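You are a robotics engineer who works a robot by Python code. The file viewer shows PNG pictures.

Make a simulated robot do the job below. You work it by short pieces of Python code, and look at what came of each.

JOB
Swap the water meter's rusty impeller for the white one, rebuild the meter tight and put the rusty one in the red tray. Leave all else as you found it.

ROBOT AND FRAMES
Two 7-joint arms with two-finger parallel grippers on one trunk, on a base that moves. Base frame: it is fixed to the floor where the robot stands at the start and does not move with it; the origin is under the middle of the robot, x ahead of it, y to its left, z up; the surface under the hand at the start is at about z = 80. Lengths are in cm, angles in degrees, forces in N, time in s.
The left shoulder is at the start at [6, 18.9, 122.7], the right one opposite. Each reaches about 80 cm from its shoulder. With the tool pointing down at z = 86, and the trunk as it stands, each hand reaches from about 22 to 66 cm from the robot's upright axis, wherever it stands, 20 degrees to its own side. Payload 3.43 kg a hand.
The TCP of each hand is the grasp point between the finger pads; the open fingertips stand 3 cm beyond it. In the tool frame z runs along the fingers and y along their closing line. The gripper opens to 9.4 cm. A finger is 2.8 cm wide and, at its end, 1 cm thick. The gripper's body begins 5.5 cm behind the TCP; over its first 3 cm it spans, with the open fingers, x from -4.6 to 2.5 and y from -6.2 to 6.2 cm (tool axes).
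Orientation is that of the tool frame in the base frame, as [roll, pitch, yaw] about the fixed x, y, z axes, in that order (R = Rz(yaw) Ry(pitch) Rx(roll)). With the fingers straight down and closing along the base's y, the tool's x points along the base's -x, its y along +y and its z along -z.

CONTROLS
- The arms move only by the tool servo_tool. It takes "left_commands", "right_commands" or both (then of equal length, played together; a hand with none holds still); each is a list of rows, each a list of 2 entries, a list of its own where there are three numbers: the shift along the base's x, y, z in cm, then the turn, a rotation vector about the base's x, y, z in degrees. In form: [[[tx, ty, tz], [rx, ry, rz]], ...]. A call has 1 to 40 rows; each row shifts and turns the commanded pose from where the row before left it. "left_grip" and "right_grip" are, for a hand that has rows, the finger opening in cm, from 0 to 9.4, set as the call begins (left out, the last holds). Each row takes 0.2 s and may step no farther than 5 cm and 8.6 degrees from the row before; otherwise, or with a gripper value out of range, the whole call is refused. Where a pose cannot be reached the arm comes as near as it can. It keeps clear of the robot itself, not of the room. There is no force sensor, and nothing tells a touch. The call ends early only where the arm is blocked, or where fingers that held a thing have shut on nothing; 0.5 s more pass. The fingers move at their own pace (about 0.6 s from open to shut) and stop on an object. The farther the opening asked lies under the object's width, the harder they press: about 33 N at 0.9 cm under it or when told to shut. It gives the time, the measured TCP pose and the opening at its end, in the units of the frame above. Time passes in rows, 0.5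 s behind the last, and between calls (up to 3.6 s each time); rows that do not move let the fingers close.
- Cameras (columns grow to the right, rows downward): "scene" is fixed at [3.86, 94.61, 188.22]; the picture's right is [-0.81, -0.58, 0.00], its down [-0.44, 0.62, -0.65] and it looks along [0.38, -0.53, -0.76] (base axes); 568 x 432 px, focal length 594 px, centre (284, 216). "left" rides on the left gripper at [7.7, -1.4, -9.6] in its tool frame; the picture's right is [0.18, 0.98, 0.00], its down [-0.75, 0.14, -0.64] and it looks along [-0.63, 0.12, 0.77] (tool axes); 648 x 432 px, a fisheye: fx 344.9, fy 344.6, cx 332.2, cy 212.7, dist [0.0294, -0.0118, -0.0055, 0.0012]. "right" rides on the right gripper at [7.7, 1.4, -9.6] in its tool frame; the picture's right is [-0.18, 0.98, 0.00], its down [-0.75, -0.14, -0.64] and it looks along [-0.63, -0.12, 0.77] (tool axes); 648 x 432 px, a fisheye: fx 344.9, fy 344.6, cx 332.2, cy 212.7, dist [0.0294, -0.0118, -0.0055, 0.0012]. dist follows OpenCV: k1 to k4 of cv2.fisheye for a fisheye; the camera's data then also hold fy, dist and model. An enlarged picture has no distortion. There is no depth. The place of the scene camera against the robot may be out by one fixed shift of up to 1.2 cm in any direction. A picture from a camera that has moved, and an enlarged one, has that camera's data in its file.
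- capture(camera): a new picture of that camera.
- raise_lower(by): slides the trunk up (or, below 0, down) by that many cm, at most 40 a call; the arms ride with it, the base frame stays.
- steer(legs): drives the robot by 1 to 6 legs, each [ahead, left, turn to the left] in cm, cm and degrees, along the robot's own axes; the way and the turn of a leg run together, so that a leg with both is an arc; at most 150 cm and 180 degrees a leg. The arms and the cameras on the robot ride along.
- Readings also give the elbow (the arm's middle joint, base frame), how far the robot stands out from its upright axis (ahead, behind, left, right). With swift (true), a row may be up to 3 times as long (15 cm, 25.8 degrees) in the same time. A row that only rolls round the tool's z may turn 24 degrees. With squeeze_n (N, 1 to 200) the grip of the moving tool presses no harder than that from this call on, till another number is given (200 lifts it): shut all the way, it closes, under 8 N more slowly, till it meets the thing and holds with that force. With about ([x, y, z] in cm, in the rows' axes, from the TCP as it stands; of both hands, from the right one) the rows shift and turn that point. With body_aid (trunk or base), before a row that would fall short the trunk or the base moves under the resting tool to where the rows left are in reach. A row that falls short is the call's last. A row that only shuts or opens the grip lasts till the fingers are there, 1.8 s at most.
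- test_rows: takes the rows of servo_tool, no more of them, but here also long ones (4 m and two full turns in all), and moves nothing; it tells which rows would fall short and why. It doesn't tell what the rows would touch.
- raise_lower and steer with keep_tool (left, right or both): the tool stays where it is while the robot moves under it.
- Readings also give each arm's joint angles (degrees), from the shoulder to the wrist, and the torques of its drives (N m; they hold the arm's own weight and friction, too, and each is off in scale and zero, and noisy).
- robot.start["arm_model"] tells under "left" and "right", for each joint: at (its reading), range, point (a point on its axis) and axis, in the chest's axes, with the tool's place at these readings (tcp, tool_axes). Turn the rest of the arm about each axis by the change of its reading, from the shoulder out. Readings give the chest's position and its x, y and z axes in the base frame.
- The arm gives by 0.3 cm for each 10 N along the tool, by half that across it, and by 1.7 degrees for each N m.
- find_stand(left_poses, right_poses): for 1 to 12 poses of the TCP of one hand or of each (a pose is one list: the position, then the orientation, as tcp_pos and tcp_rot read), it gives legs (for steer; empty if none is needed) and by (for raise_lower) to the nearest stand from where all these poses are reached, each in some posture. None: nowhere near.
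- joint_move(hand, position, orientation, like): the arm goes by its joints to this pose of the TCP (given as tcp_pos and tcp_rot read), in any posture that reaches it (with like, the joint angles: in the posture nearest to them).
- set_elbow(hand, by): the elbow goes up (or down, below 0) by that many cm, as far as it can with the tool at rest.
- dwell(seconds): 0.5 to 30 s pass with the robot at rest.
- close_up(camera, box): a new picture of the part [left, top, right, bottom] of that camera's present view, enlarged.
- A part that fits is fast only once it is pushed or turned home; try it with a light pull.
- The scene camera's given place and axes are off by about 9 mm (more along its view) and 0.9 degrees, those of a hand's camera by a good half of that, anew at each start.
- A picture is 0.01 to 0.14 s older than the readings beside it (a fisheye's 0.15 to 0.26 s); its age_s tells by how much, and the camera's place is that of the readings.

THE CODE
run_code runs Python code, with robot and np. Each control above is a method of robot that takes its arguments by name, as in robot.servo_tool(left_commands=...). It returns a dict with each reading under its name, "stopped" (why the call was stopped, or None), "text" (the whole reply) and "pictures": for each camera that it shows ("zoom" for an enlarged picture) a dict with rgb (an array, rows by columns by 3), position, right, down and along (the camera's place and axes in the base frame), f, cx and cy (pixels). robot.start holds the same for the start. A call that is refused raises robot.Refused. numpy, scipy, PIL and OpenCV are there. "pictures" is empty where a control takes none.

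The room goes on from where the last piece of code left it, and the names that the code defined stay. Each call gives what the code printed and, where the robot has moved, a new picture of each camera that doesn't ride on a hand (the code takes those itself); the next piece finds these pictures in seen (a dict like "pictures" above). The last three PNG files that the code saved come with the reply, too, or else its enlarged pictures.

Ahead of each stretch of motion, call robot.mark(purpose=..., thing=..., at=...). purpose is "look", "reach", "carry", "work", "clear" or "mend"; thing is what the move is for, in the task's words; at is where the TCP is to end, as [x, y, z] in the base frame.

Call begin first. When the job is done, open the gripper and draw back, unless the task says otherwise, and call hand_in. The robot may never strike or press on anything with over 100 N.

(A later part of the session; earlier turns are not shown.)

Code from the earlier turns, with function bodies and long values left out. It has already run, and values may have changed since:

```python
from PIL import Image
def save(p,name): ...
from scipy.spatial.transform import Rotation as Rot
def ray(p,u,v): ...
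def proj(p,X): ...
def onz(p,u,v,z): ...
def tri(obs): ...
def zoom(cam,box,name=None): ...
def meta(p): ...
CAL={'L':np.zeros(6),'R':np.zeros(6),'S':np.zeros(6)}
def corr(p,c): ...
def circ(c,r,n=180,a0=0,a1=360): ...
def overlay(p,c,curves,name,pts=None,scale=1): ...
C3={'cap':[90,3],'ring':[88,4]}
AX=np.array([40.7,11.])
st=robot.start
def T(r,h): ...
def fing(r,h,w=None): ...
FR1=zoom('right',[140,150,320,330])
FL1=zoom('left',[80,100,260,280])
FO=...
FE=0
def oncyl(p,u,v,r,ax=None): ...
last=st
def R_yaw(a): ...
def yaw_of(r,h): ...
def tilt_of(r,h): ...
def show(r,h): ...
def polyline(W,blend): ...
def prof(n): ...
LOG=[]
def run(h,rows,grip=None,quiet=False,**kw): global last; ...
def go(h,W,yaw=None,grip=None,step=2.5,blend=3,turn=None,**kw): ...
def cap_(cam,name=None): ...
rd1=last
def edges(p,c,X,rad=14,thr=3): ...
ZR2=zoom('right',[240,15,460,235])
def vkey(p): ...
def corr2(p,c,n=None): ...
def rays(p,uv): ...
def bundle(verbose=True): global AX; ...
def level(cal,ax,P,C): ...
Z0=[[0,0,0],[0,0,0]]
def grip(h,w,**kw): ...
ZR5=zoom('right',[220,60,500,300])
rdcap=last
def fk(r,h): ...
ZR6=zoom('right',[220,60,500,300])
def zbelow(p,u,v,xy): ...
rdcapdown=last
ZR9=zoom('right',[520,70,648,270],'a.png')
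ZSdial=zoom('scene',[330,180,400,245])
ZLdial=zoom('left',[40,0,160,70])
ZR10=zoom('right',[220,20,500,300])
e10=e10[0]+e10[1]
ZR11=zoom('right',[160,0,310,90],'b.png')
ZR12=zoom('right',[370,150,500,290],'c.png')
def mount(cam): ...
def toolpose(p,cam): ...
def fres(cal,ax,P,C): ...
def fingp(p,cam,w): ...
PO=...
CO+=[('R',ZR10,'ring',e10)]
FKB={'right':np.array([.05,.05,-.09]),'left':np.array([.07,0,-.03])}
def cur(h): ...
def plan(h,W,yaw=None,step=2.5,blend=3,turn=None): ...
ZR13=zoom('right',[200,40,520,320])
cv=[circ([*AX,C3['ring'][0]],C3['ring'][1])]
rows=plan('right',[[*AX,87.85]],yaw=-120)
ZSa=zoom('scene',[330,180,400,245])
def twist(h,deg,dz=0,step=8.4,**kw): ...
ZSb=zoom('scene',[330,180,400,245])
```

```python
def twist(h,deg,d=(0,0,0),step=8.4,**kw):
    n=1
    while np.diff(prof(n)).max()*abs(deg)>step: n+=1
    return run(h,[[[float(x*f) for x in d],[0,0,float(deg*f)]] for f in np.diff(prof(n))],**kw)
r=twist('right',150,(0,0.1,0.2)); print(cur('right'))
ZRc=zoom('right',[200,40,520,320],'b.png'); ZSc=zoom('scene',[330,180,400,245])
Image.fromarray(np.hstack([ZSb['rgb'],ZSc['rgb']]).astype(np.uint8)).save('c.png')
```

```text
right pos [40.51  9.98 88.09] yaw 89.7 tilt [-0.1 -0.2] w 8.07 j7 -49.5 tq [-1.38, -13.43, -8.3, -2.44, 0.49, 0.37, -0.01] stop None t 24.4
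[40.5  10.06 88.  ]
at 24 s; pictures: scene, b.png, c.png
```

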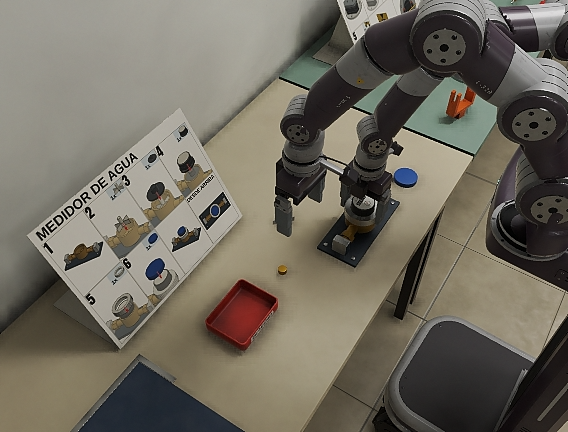

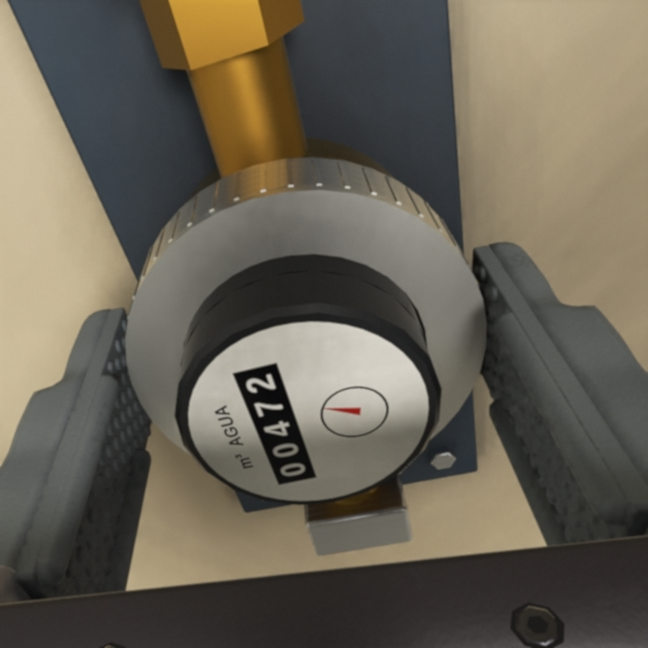

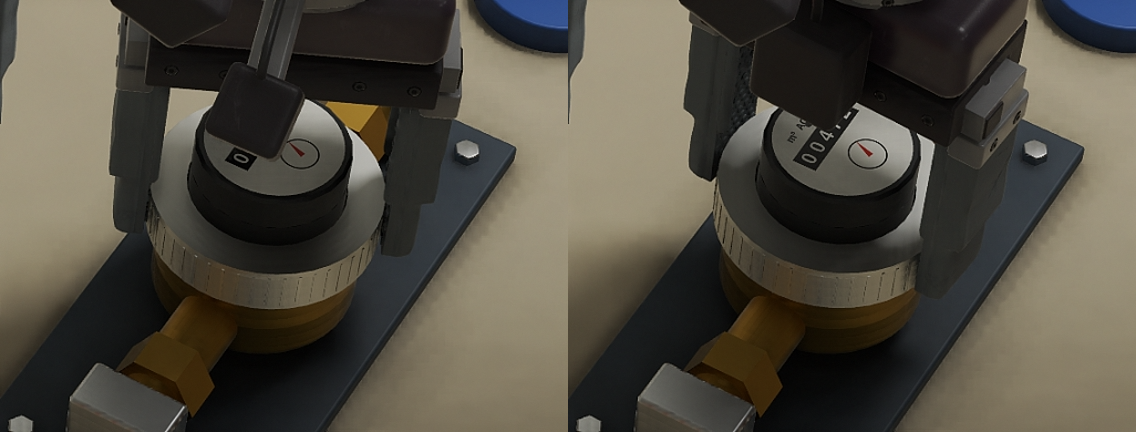

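```python
r=twist('right',115,(0.03,-0.08,0.3)); print(cur('right'))
ZRd=zoom('right',[200,40,520,320],'b.png'); ZSd=zoom('scene',[330,180,400,245])
Image.fromarray(np.hstack([ZSdial['rgb'],ZSd['rgb']]).astype(np.uint8)).save('c.png')
```

```text
right pos [40.57 10.15 87.95] yaw -155.3 tilt [0.09 0.04] w 8.07 j7 -164.2 tq [-0.56, -14.85, -8.06, -1.31, 0.01, 0.96, 0.12] stop None t 27.8
[40.55 10.15 88.03]
at 28 s; pictures: scene, b.png, c.png
```

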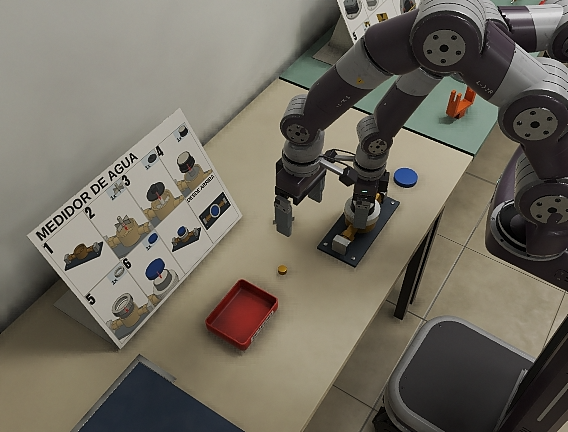

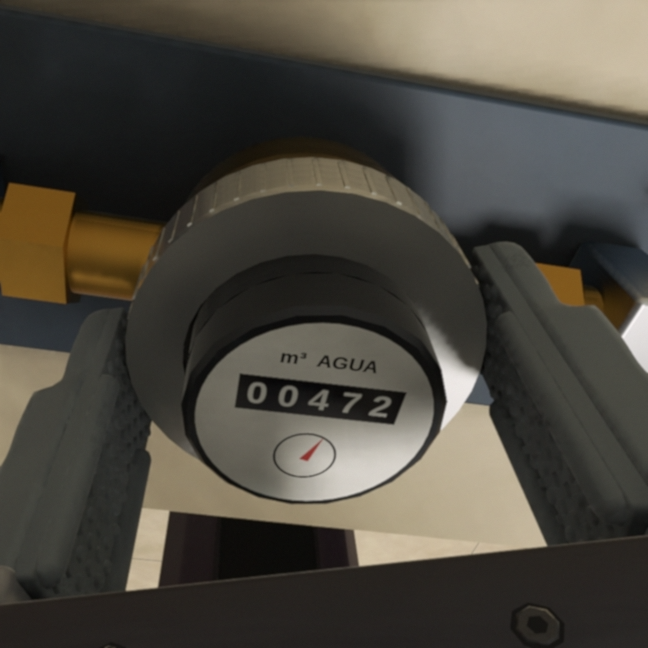

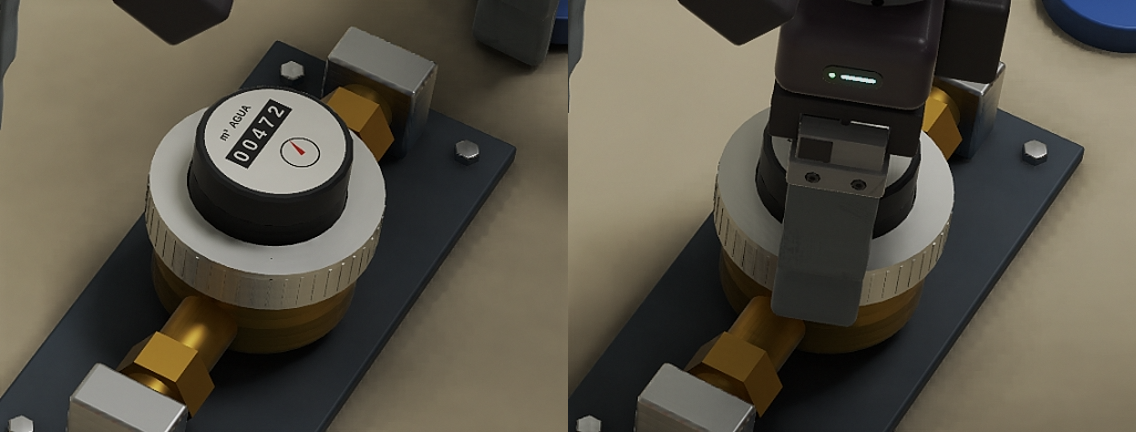

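```python
def jac(r,h,off=2.3):
    m=st['arm_model'][h]; q=np.array(r[h+'_joint angles'])-np.array(m['at'])
    P=[np.array(x,float) for x in m['point']]+[np.array(m['tcp'])+off*np.array(m['tool_axes'][2])]; A=[np.array(x,float)/np.linalg.norm(x) for x in m['axis']]
    for i in range(7):
        Rm=Rot.from_rotvec(A[i]*np.radians(q[i])).as_matrix()
        for j in range(i+1,8):
            P[j]=P[i]+Rm@(P[j]-P[i])
            if j<7: A[j]=Rm@A[j]
    return np.array([np.concatenate([np.cross(A[i],(P[7]-P[i])/100),A[i]]) for i in range(7)])
def wrench(r,h,free):
    # force and moment that the hand exerts
    J=jac(r,h); dt=np.array(r[h+'_joint torques'])-np.array(free); sg=np.array([.15,.35,.25,.15,.05,.05,.04])
    A=np.vstack([J/sg[:,None],np.diag([0,0,0,1/.3,1/.3,0])]); b=np.concatenate([dt/sg,np.zeros(6)])
    return np.linalg.lstsq(A,b,rcond=None)[0]
FREE=[0.4,-15.1,-8.8,-2.55,-0.04,-0.08,0.0]
for l in LOG[-6:]: print(l['right_tcp_pos'],fk(l,'right'),wrench(l,'right',FREE),l['right_joint angles'],l['chest position'])
```

```text
[40.61, 10.28, 92.73] [40.52 10.09 92.79] [ 0.95  0.8  -0.14 -0.12  0.23  0.02] [-40.2, 50.0, 20.9, 78.5, -0.3, 30.8, 160.4] [0.31, 0.08, 122.66]
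[40.72, 10.07, 87.91] [40.73  9.98 88.03] [-0.14  0.36 -0.09 -0.09 -0.05 -0.02] [-39.7, 56.9, 21.9, 74.1, 0.7, 26.8, 158.9] [0.31, 0.09, 122.66]
[40.57, 10.19, 87.89] [40.48 10.25 88.09] [ 0.64 -2.44 -2.31  0.21  0.37  0.11] [-40.0, 56.7, 22.1, 74.4, 0.1, 26.5, 160.1] [0.26, 0.36, 122.75]
[40.52, 10.19, 87.91] [40.42 10.28 88.12] [ 0.92 -2.38 -3.29  0.09  0.43  0.04] [-40.1, 56.4, 22.5, 74.3, 0.0, 26.5, 100.3] [0.29, 0.38, 122.75]
[40.51, 9.98, 88.09] [40.44 10.03 88.  ] [-1.27  4.18 -1.96 -0.36  0.75 -0.  ] [-40.1, 55.9, 23.6, 73.1, -0.2, 27.3, -49.5] [0.23, 0.09, 122.52]
[40.57, 10.15, 87.95] [40.49 10.12 88.14] [-4.03 -0.5   3.21 -0.56 -0.14 -0.1 ] [-40.2, 57.6, 19.6, 76.4, -0.4, 26.1, -164.2] [0.37, 0.19, 122.71]
at 28 s; pictures: none, as the robot has not moved
```

```python
run('right',[[[0.04,0,0.2],[0,0,0]]]*2); print(cur('right'),wrench(last,'right',FREE))
ZRe=zoom('right',[200,40,520,320],'b.png')
```

```text
right pos [40.57 10.15 87.95] yaw -155.2 tilt [ 0.13 -0.05] w 8.07 j7 -164.3 tq [0.86, -19.14, -10.41, -1.78, -0.35, 1.5, 0.05] stop None t 28.3
[40.55 10.12 88.05] [-4.26 -4.98 14.73 -0.43 -0.2  -0.03]
at 28 s; pictures: scene, b.png
```

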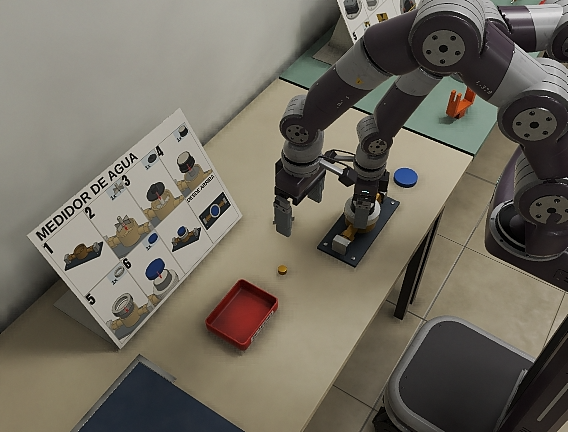

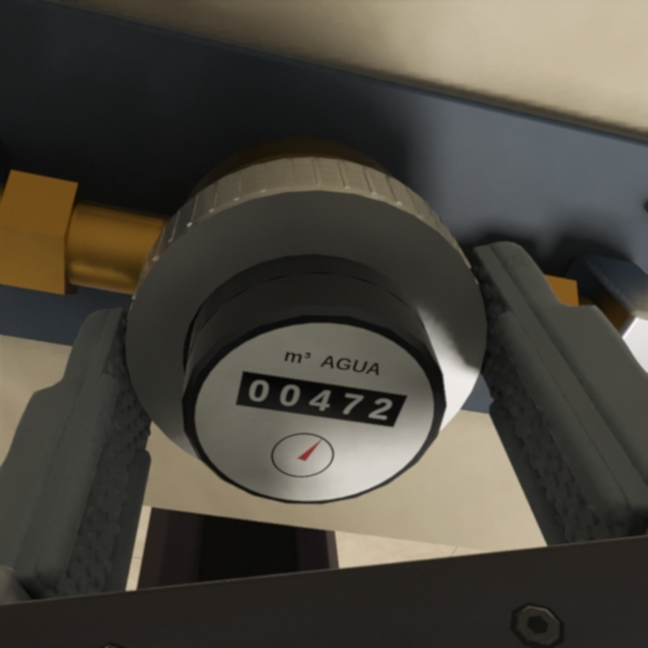

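```python
def settle(h='right'):
    global last
    last=robot.dwell(seconds=0.5); LOG.append({k:v for k,v in last.items() if k!='pictures'}); show(last,h); c=cur(h); print('  cur',c); return c
run('right',[[[0,0,-0.45],[0,0,0]],Z0,Z0],9.4)
twist('right',-325,step=20)
settle()
FREE=last['right_joint torques']
ZRf=zoom('right',[200,40,520,320]);overlay(ZRf,CAL['R'],cv+fingp(ZRf,'R',9.4),'a.png')
ZSf=zoom('scene',[330,180,400,245]); overlay(ZSf,CAL['S'],cv,'b.png')
```

```text
right pos [40.67 10.08 88.26] yaw -155.2 tilt [ 0.08 -0.18] w 9.38 j7 -164.4 tq [0.18, -14.75, -8.92, -2.68, -0.06, -0.11, 0.03] stop None t 29.4
right pos [40.51 10.21 88.03] yaw -120.4 tilt [ 0.31 -0.07] w 9.38 j7 160.9 tq [-0.15, -14.82, -8.75, -2.51, -0.11, -0.12, -0.03] stop None t 33.5
right pos [40.49 10.2  88.02] yaw -120.0 tilt [ 0.4  -0.11] w 9.38 j7 160.8 tq [0.34, -14.58, -9.12, -2.85, -0.04, -0.01, -0.03] stop None t 34.0
  cur [40.51 10.2  88.15]
at 34 s; pictures: scene, a.png, b.png
```

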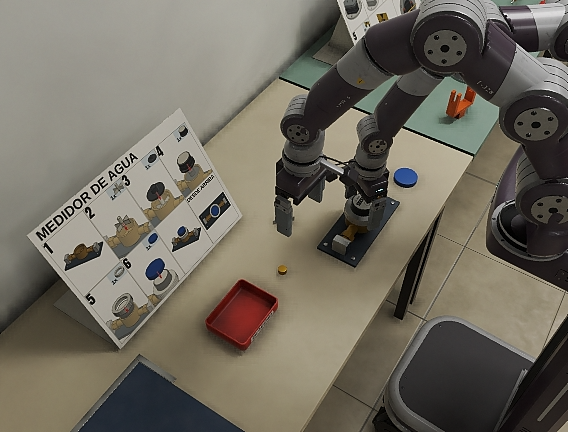

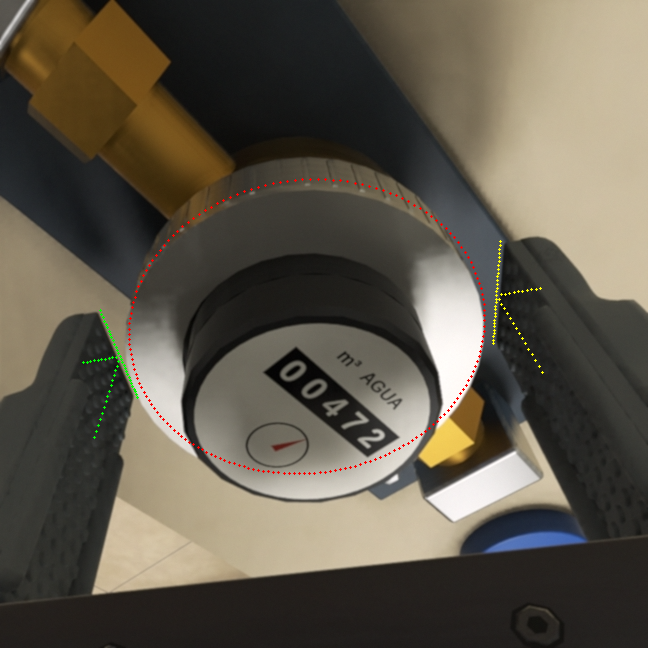

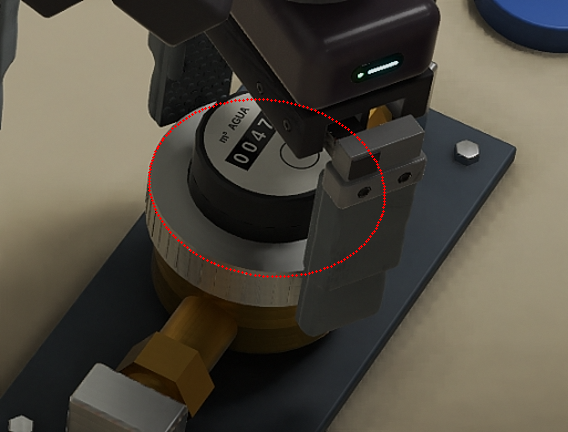

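```python
FREE=[0.3,-14.85,-8.9,-2.65,-0.05,-0.08,0.0]
grip('right',0); print(wrench(last,'right',FREE)); rdring1=last
twist('right',325,(0.04,-0.04,0.4)); print(cur('right'),wrench(last,'right',FREE))
ZRg=zoom('right',[200,40,520,320],'a.png')
ZSg=zoom('scene',[330,180,400,245]); overlay(ZSg,CAL['S'],cv,'b.png')
```

```text
right pos [40.47 10.17 88.22] yaw -120.0 tilt [ 0.31 -0.06] w 8.04 j7 160.7 tq [1.66, -14.62, -9.63, -3.2, -0.3, 0.01, -0.05] stop None t 35.0
[ 3.58 -0.98  0.19 -0.2   0.54  0.04]
Traceback (most recent call last):
  File "code28", line 3, in <module>
    twist('right',325,(0.04,-0.04,0.4)); print(cur('right'),wrench(last,'right',FREE))
    ~~~~~^^^^^^^^^^^^^^^^^^^^^^^^^^^^^^
  File "code23", line 4, in twist
    return run(h,[[[float(x*f) for x in d],[0,0,float(deg*f)]] for f in np.diff(prof(n))],**kw)
  File "code10", line 34, in run
    last=robot.servo_tool(**a,**kw); LOG.append({k:v for k,v in last.items() if k!='pictures'})
Refused: the rows must be a list of 1 to 40 entries
at 35 s; pictures: scene
```

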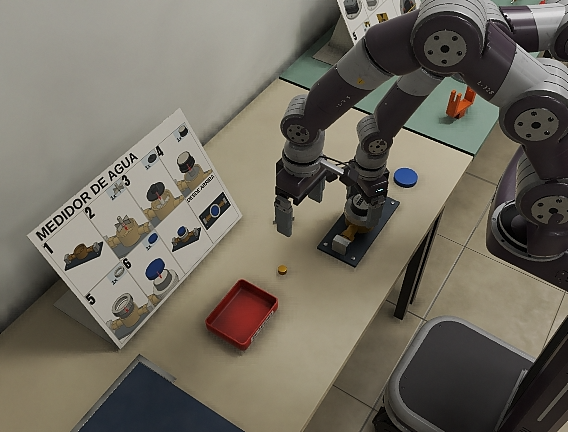

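```python
twist('right',325,(0.02,-0.04,0.45),step=8.58); print(cur('right'),wrench(last,'right',FREE))
ZRg=zoom('right',[200,40,520,320],'a.png')
ZSg=zoom('scene',[330,180,400,245]); overlay(ZSg,CAL['S'],cv,'b.png')
```

```text
right pos [40.58 10.15 88.27] yaw -155.1 tilt [ 0.35 -0.28] w 8.04 j7 -164.2 tq [1.58, -17.88, -11.1, -3.31, -0.16, 0.34, -0.03] stop None t 43.4
[40.5  10.12 88.25] [ 0.89 -2.88  8.57  0.19  0.36  0.01]
at 43 s; pictures: scene, a.png, b.png
```

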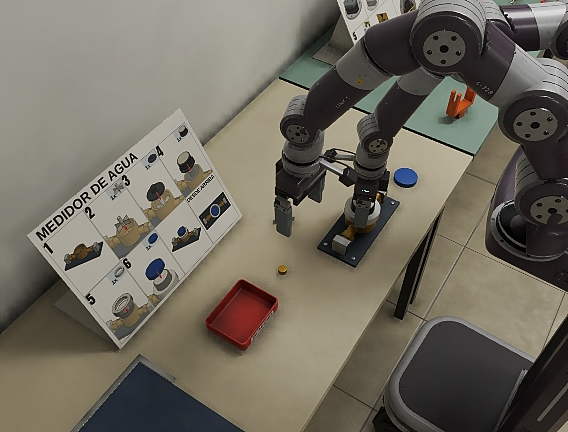

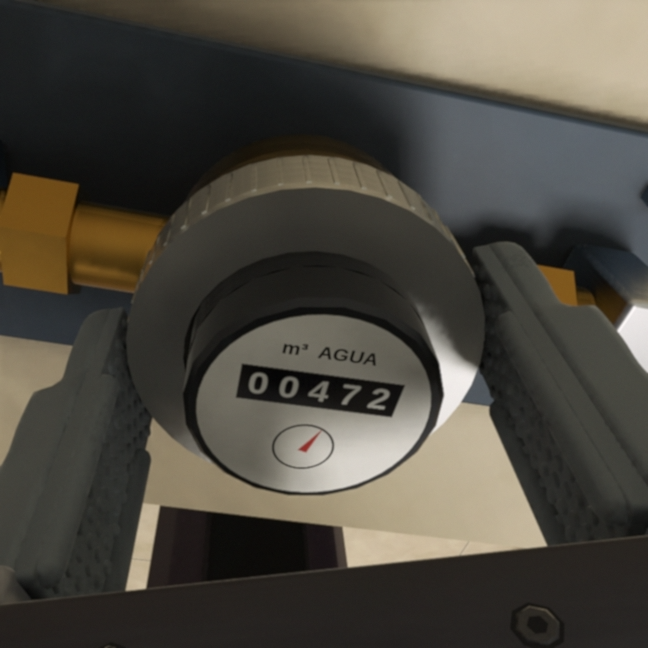

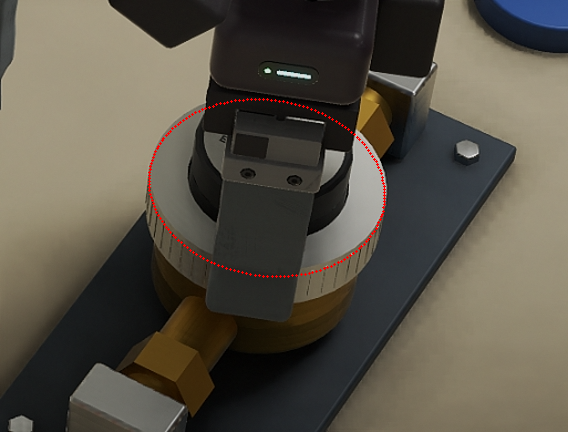

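```python
run('right',[[[0,0,-0.3],[0,0,0]],Z0,Z0],9.4)
twist('right',-325,step=20)
grip('right',0); print(cur('right'),wrench(last,'right',FREE)); rdring2=last
twist('right',120,(0,0,0.4),step=8.58); print(cur('right'),wrench(last,'right',FREE))
ZRh=zoom('right',[200,40,520,320],'a.png')
ZSh=zoom('scene',[330,180,400,245]); overlay(ZSh,CAL['S'],cv,'b.png')
```

```text
right pos [40.62 10.19 88.27] yaw -155.5 tilt [ 0.26 -0.32] w 9.41 j7 -163.7 tq [0.25, -14.54, -9.11, -2.89, -0.04, -0.05, 0.06] stop None t 44.0
right pos [40.56 10.13 88.32] yaw -120.8 tilt [ 0.03 -0.14] w 9.41 j7 161.2 tq [0.21, -14.49, -8.75, -2.54, -0.12, -0.1, -0.04] stop None t 48.2
right pos [40.54 10.13 88.29] yaw -120.6 tilt [ 0.17 -0.1 ] w 8.01 j7 160.9 tq [1.78, -14.93, -9.09, -2.95, -0.34, -0.39, 0.04] stop None t 49.2
[40.45 10.12 88.27] [ 2.66 -1.95 -0.92  0.09 -0.09 -0.04]
right pos [40.48 10.1  88.36] yaw -0.4 tilt [-0.1  0.2] w 8.01 j7 40.1 tq [0.01, -19.43, -12.16, -3.76, 0.09, 0.2, 0.05] stop None t 52.8
[40.49 10.08 88.38] [-1.65 -0.37 11.66  0.05 -0.02 -0.05]
at 53 s; pictures: scene, a.png, b.png
```

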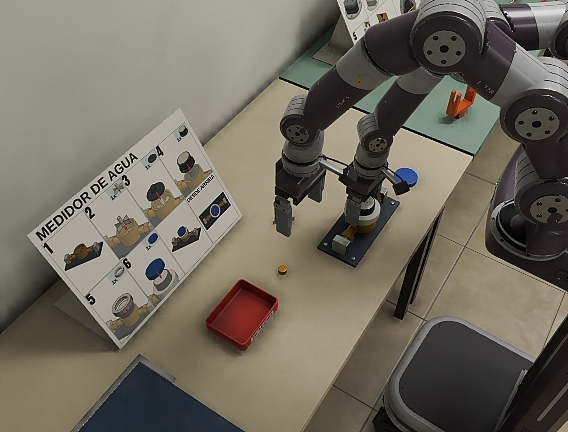

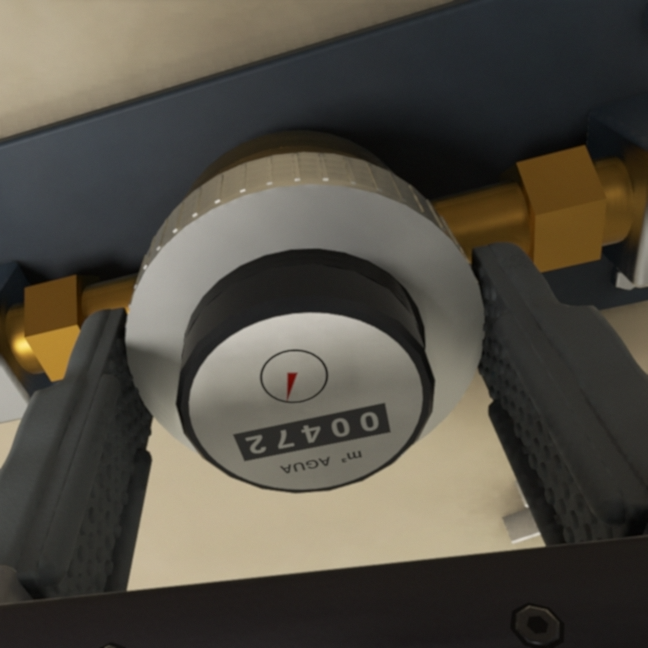

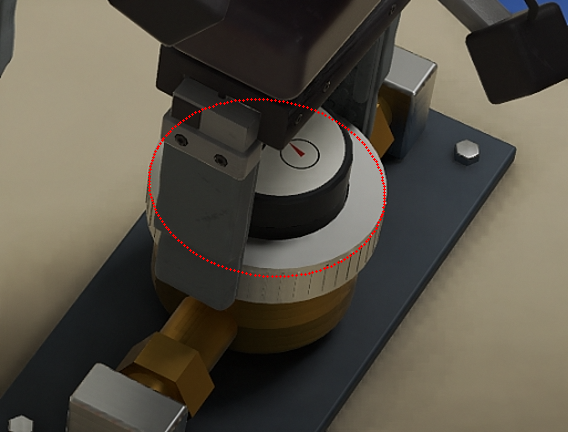

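```python
twist('right',205,step=13); print(cur('right'),wrench(last,'right',FREE))
ZRh=zoom('right',[200,40,520,320],'a.png')
ZSh=zoom('scene',[330,180,400,245]); overlay(ZSh,CAL['S'],cv,'b.png')
```

```text
right pos [40.48 10.04 88.48] yaw -155.3 tilt [ 0.17 -0.14] w 8.01 j7 -164.2 tq [1.59, -18.43, -12.55, -5.06, -0.35, -0.37, -0.02] stop None t 56.6
[40.5  10.13 88.46] [ 4.73  0.19  7.21 -0.31  0.44  0.02]
at 57 s; pictures: scene, a.png, b.png
```

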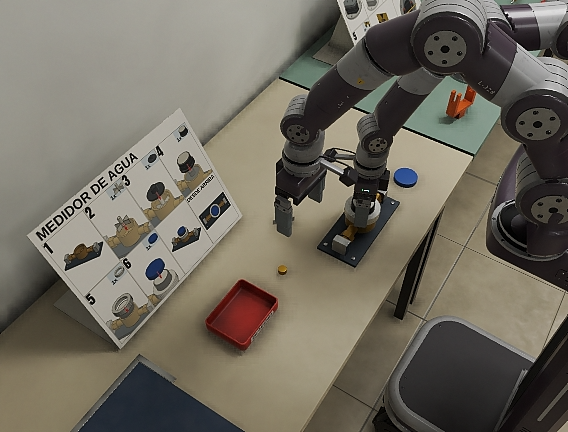

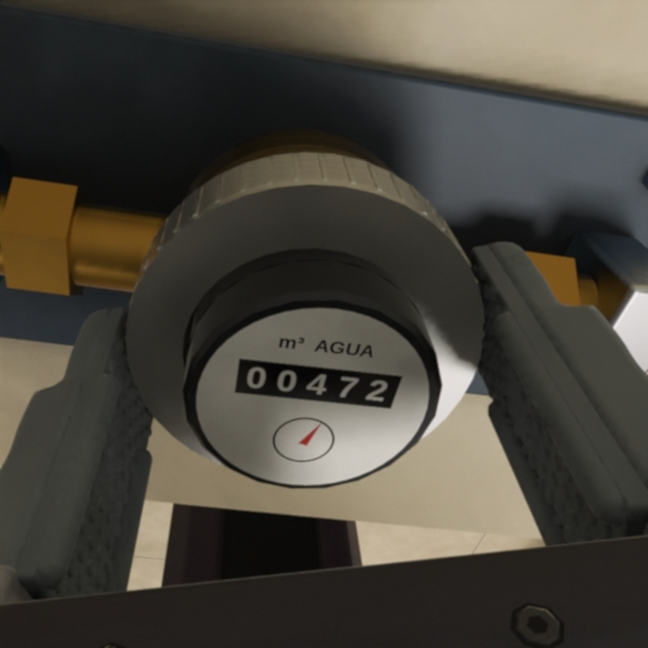

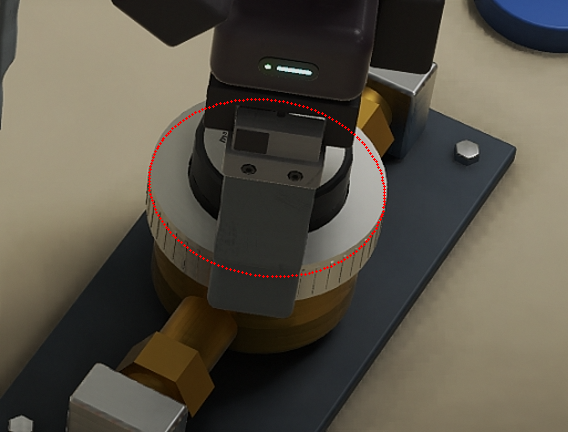

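```python
run('right',[[[-0.04,0,-0.25],[0,0,0]],Z0,Z0],9.4)
twist('right',-325,step=20)
grip('right',0); print(cur('right'),wrench(last,'right',FREE)); rdring3=last
twist('right',125,(0,0,0.38),step=8.58); print(cur('right'),wrench(last,'right',FREE))
ZRh=zoom('right',[200,40,520,320],'a.png')
ZSh=zoom('scene',[330,180,400,245]); overlay(ZSh,CAL['S'],cv,'b.png')
```

```text
right pos [40.52  9.99 88.48] yaw -155.2 tilt [ 0.08 -0.18] w 9.41 j7 -164.4 tq [0.15, -15.03, -8.83, -2.6, -0.05, -0.07, 0.05] stop None t 57.4
right pos [40.67 10.14 88.39] yaw -120.5 tilt [ 0.43 -0.25] w 9.41 j7 161.3 tq [0.59, -14.14, -9.1, -2.96, 0.03, -0.01, -0.02] stop None t 61.8
right pos [40.56 10.18 88.36] yaw -120.5 tilt [ 0.07 -0.27] w 7.91 j7 161.3 tq [0.14, -14.76, -9.83, -3.47, 0.11, -0.16, -0.05] stop None t 62.7
[40.5  10.06 88.41] [ 1.89  2.07 -0.11 -0.12  0.6   0.03]
right pos [40.46 10.09 88.84] yaw 4.3 tilt [0.08 0.21] w 7.9 j7 35.6 tq [-0.08, -15.12, -9.27, -2.95, -0.01, 0.0, 0.02] stop None t 66.4
[40.49 10.14 88.9 ] [ 0.    1.11  0.86 -0.24  0.1  -0.02]
at 66 s; pictures: scene, a.png, b.png
```

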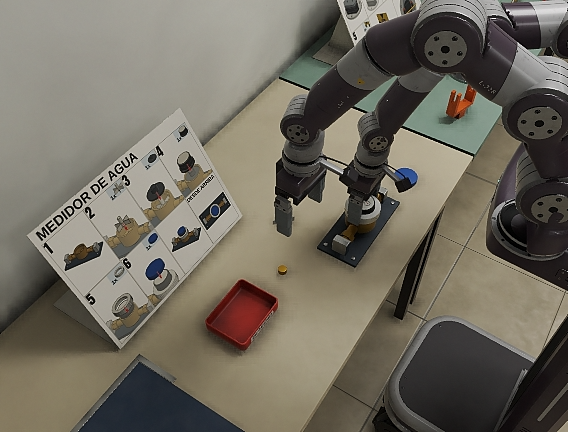

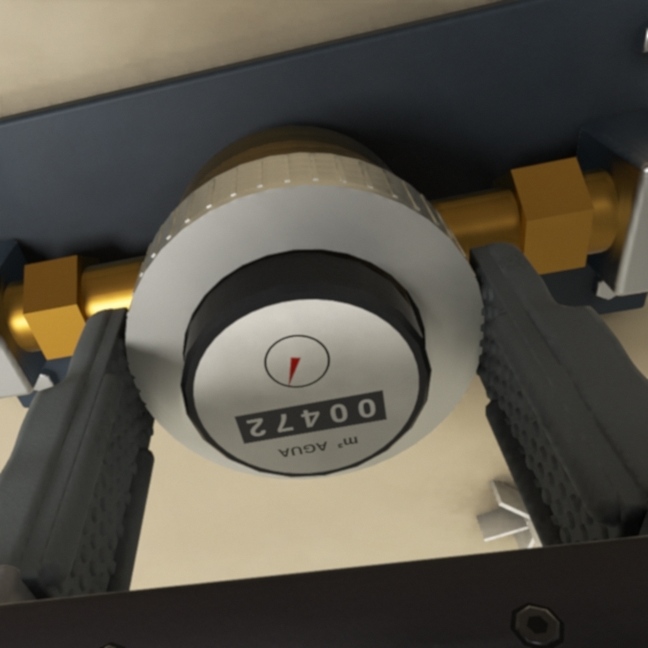

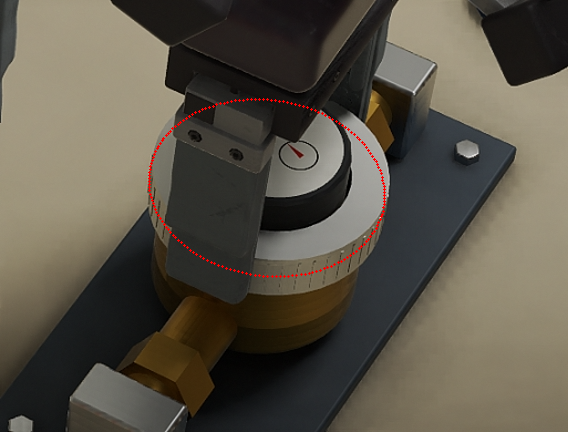

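```python
RINGXY=[50,-7]
rdringfree=last; ZRringfree=ZRh
robot.mark(purpose='carry',thing='screw ring to the table',at=[*RINGXY,83.15])
go('right',[[40.5,10.12,93.5]],step=0.7); print(cur('right'),wrench(last,'right',FREE))
ZRh=zoom('right',[200,40,520,320],'a.png')
ZSh=zoom('scene',[330,170,400,245],'b.png'); zoom('left',[20,0,200,100],'c.png')
```

```text
right pos [40.62 10.09 93.54] yaw 4.1 tilt [-0.02  0.3 ] w 7.9 j7 35.6 tq [0.85, -14.78, -10.16, -3.66, -0.05, 0.03, -0.03] stop None t 68.4
[40.53 10.07 93.57] [ 3.28  1.2   1.18 -0.32  0.81  0.02]
at 68 s; pictures: scene, a.png, b.png, c.png
```

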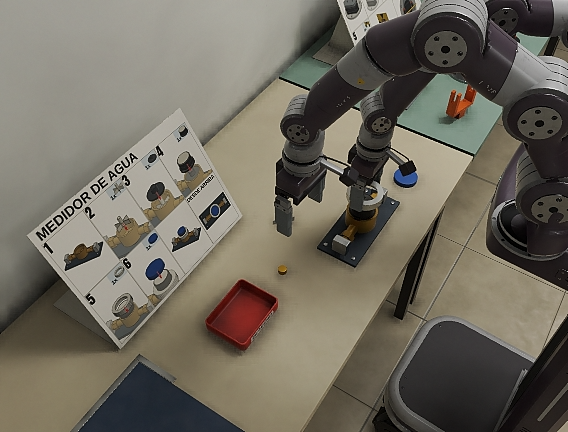

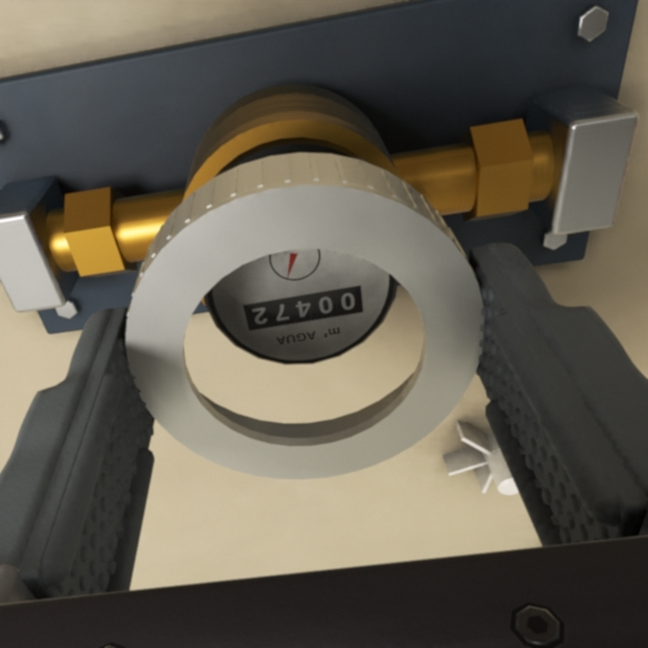

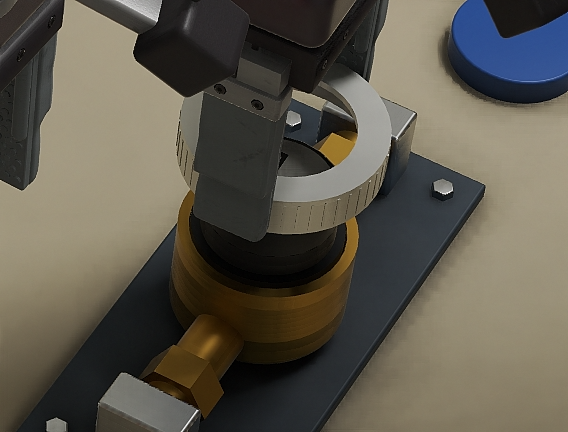

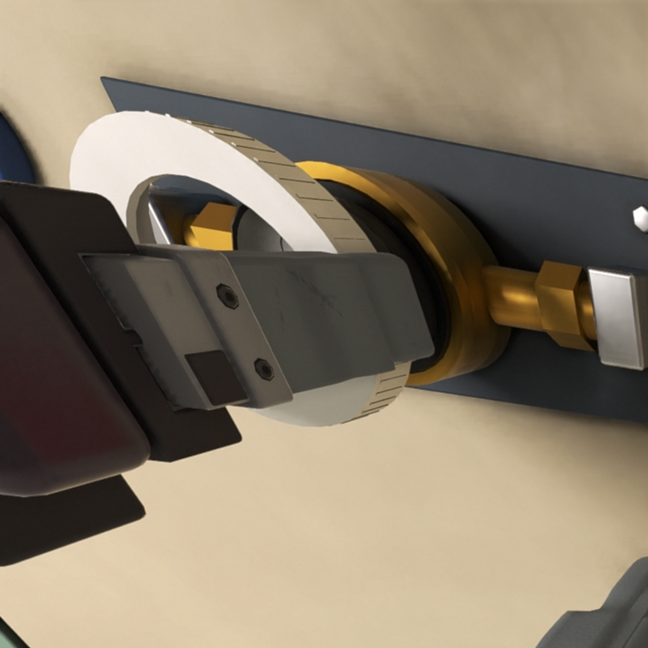

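```python
ZRringheld=ZRh
go('right',[[*RINGXY,94],[*RINGXY,83.1]],yaw=4,blend=6); print(cur('right'))
cap_('right','a.png'); zoom('scene',[330,120,430,215],'b.png')
```

```text
right pos [50.14 -6.92 83.23] yaw 4.2 tilt [0.09 0.21] w 7.9 j7 10.5 tq [0.28, -11.55, -7.03, -2.43, -0.18, -0.34, 0.2] stop None t 71.6
[50.16 -6.96 83.36]
at 72 s; pictures: scene, a.png, b.png
```

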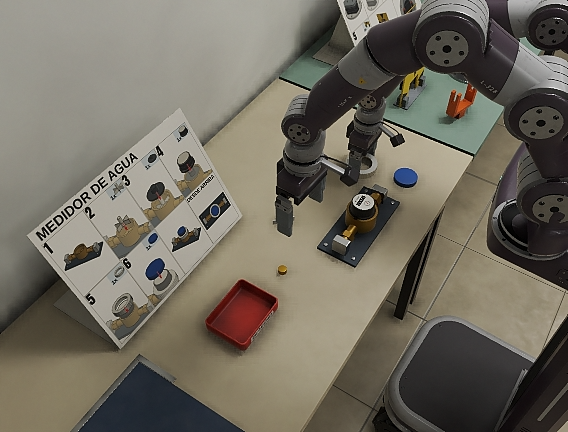

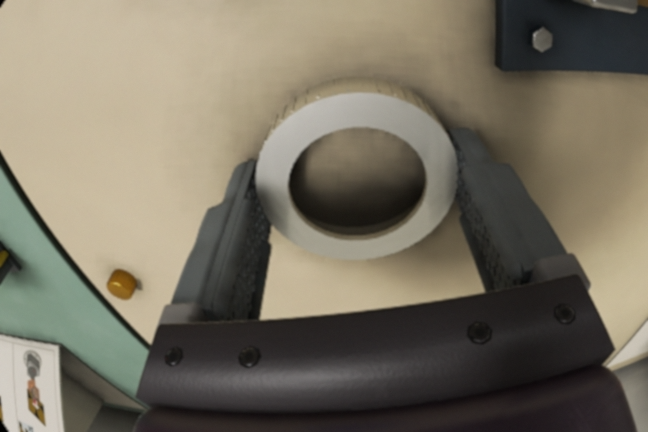

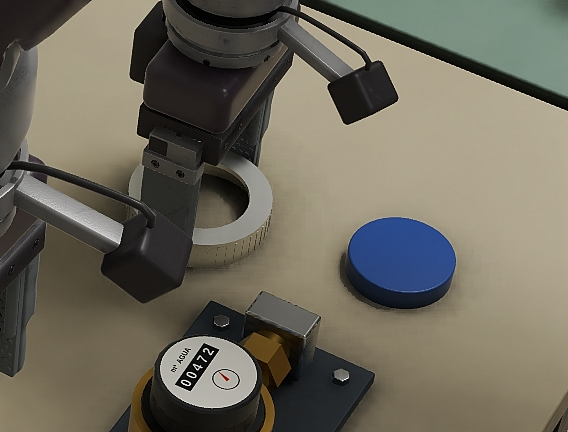

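```python
rdringdown=last; RINGP=cur('right')
ZSreg=zoom('scene',[330,180,400,245]); ZLreg=zoom('left',[40,0,160,70])
robot.mark(purpose='clear',thing='screw ring',at=[*RINGXY,83.3])
run('right',[[[0,0,0.15],[0,0,0]],Z0],9.4)
robot.mark(purpose='reach',thing='register of the meter',at=[40.53,10.1,89.6])
go('right',[[*RINGP[:2],95.5],[40.53,10.1,95.5],[40.53,10.1,92.5]],yaw=0,blend=5)
settle()
ZRreg=zoom('right',[230,30,470,270])
cv2_=[circ([*AX,88.5],2.62),circ([*AX,85.7],3.6),circ([*AX,85.7],3.05)]
overlay(ZRreg,CAL['R'],cv2_,'a.png');overlay(ZSreg,CAL['S'],cv2_,'b.png');overlay(ZLreg,CAL['L'],cv2_,'c.png')
```

```text
right pos [49.99 -7.04 83.06] yaw 4.2 tilt [0.09 0.21] w 9.38 j7 10.6 tq [0.35, -14.85, -9.09, -2.95, -0.03, 0.06, 0.0] stop None t 72.3
right pos [40.59 10.3  92.62] yaw 0.0 tilt [-0.2 -0.4] w 9.38 j7 40.5 tq [0.26, -13.93, -9.48, -3.26, -0.06, 0.06, 0.02] stop None t 75.9
right pos [40.6  10.28 92.61] yaw 0.0 tilt [-0.2 -0.4] w 9.38 j7 40.5 tq [0.36, -14.42, -9.23, -2.97, -0.02, -0.01, 0.02] stop None t 76.4
  cur [40.53 10.22 92.57]
at 76 s; pictures: scene, a.png, b.png, c.png
```

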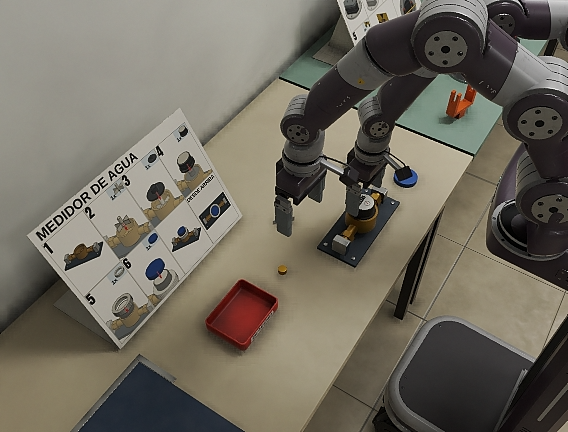

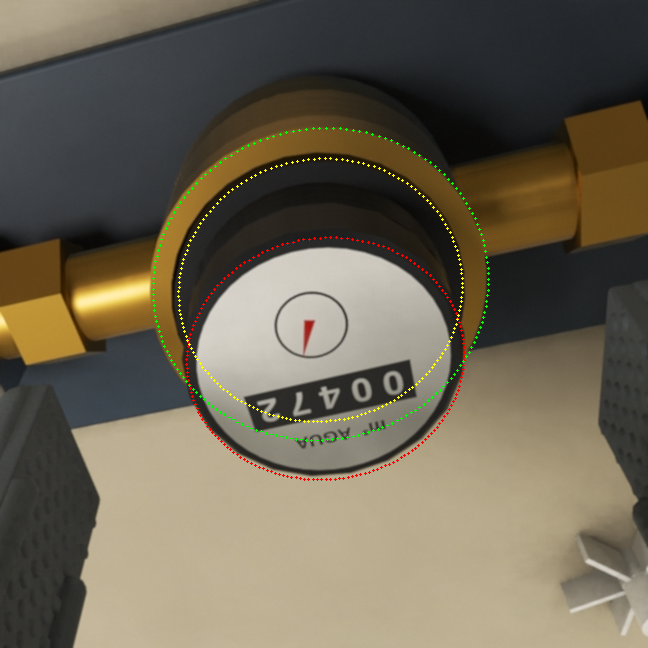

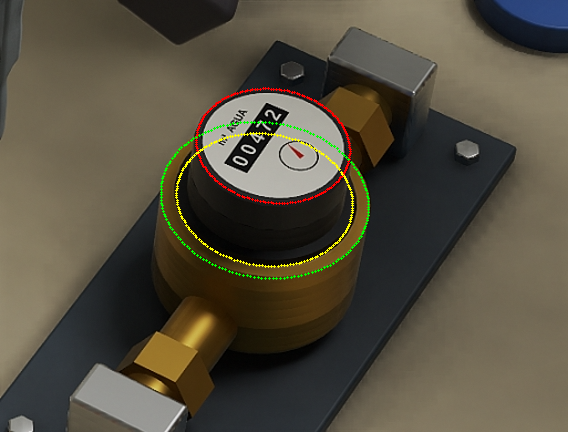

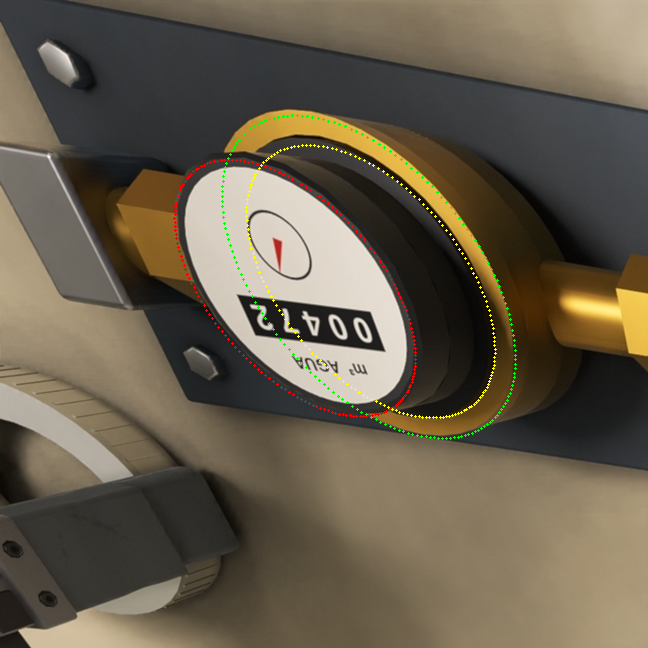

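```python
go('right',[[40.54,10.08,89.6]],yaw=0,grip=7.0,step=1.2)
grip('right',0,squeeze_n=25); REGP0=cur('right'); print(REGP0,wrench(last,'right',FREE)); rdreg=last
ZRreg1=zoom('right',[200,40,520,320],'a.png')
REGXY=[54,4]
robot.mark(purpose='carry',thing='register to the table',at=[*REGXY,84.5])
go('right',[[*REGP0[:2],94.6]],step=0.7); print(cur('right'),wrench(last,'right',FREE))
ZRreg2=zoom('right',[200,40,520,320]);Image.fromarray(np.hstack([ZRreg1['rgb'],ZRreg2['rgb']]).astype(np.uint8)).save('a.png')
ZSreg2=zoom('scene',[330,170,400,245],'b.png'); ZLreg2=zoom('left',[20,0,200,100],'c.png')
```

```text
right pos [40.53 10.05 89.6 ] yaw 0.1 tilt [-0.2  0.1] w 6.99 j7 39.3 tq [0.56, -14.99, -8.84, -2.58, -0.03, -0.07, -0.02] stop None t 77.4
right pos [40.45 10.07 89.74] yaw -0.1 tilt [-0.2  0.2] w 5.34 j7 39.5 tq [0.62, -14.2, -9.27, -3.02, 0.03, 0.04, -0.03] stop None t 78.5
[40.53 10.06 89.74] [ 1.95  0.76 -0.61 -0.1   0.62  0.02]
right pos [40.64 10.06 94.33] yaw -0.1 tilt [-0.2  0.2] w 5.34 j7 39.6 tq [-0.12, -14.84, -9.18, -2.94, -0.06, -0.05, 0.06] stop None t 80.8
[40.56 10.1  94.45] [ 0.1   1.34  0.27 -0.37 -0.01 -0.05]
at 81 s; pictures: scene, a.png, b.png, c.png
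```

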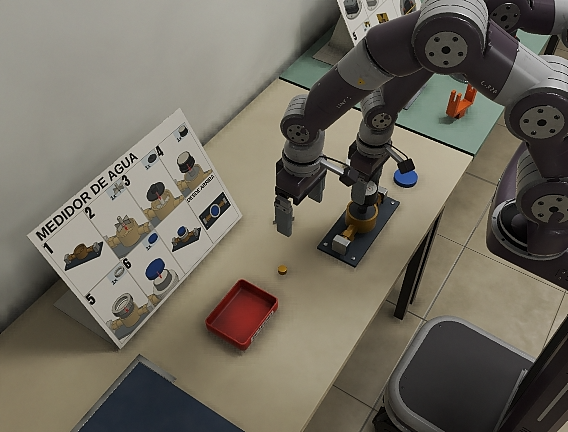

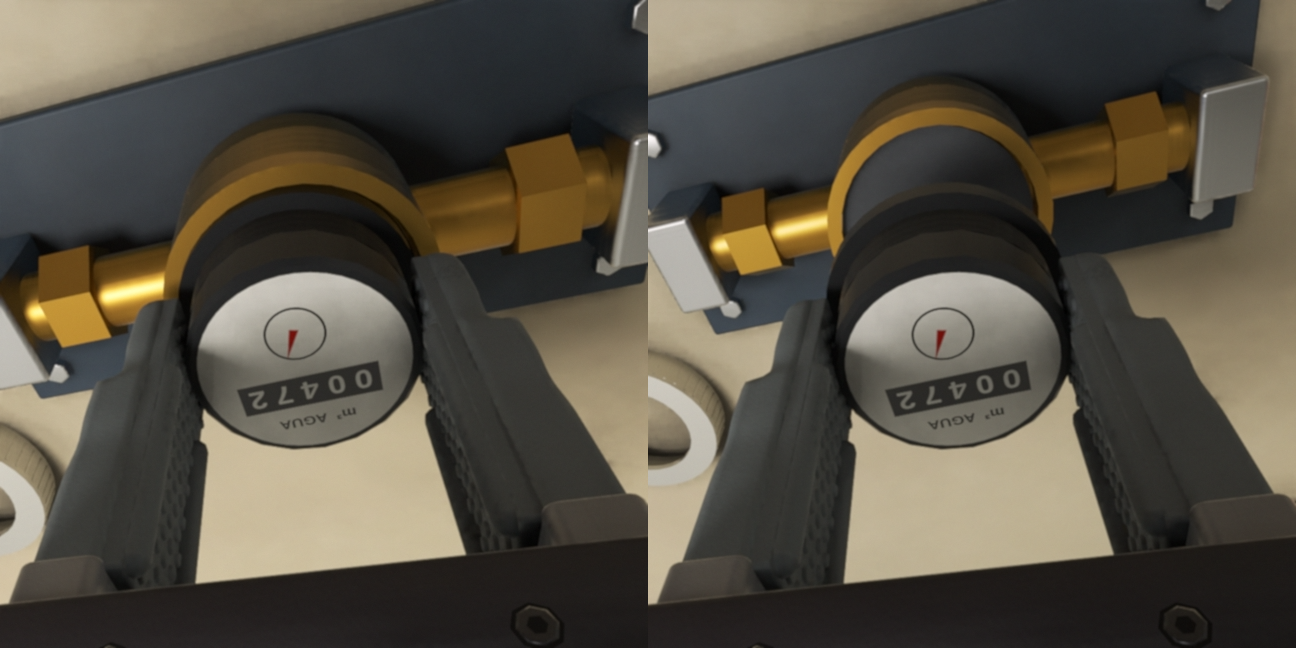

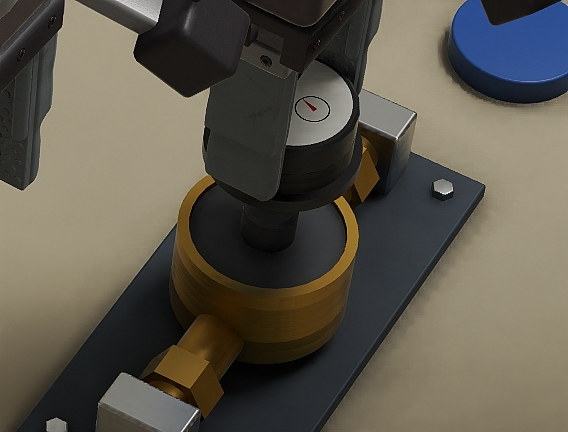

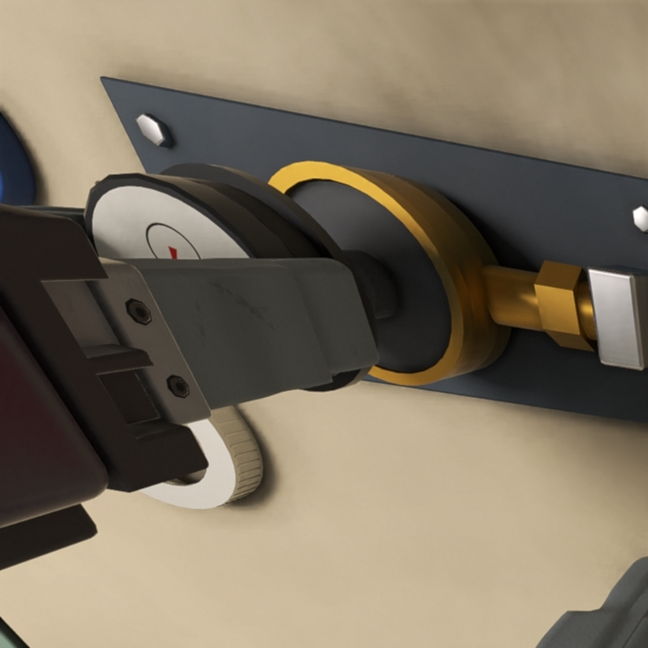

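```python
c=cur('right'); s_=corr(ZSreg2,CAL['S']); print('flange bottom',oncyl(s_,300,211,3.05,c[:2]),oncyl(s_,340,195,3.05,c[:2]),'top',oncyl(s_,300,204,3.05,c[:2]))
q=corr(ZRreg2,CAL['R']); print(oncyl(q,298,183,3.05,c[:2]),oncyl(q,298,193,3.05,c[:2]),c)
```

```text
flange bottom [38.37 12.22 90.3 ] [37.54 10.55 90.23] top [38.4  12.26 90.72]
[37.55 10.57 90.04] [37.54 10.54 90.65] [40.56 10.1  94.45]
at 81 s; pictures: none, as the robot has not moved
```

```python
go('right',[[*REGXY,94.8],[*REGXY,84.4]],yaw=0,blend=6); REGP1=cur('right'); print(REGP1)
cap_('right','a.png'); ZSpl=zoom('scene',[330,180,400,245],'b.png'); ZLpl=zoom('left',[40,0,160,70]); p=zoom('left',[20,0,220,200]);Image.fromarray(np.hstack([ZLpl['rgb'],p['rgb']]).astype(np.uint8)).save('c.png')
```

```text
right pos [54.01  3.93 84.34] yaw -0.1 tilt [ 0.2 -0. ] w 5.34 j7 25.7 tq [0.21, -17.56, -9.99, -3.8, -0.02, -0.07, 0.01] stop None t 83.6
[53.95  4.01 84.37]
at 84 s; pictures: scene, a.png, b.png, c.png
```

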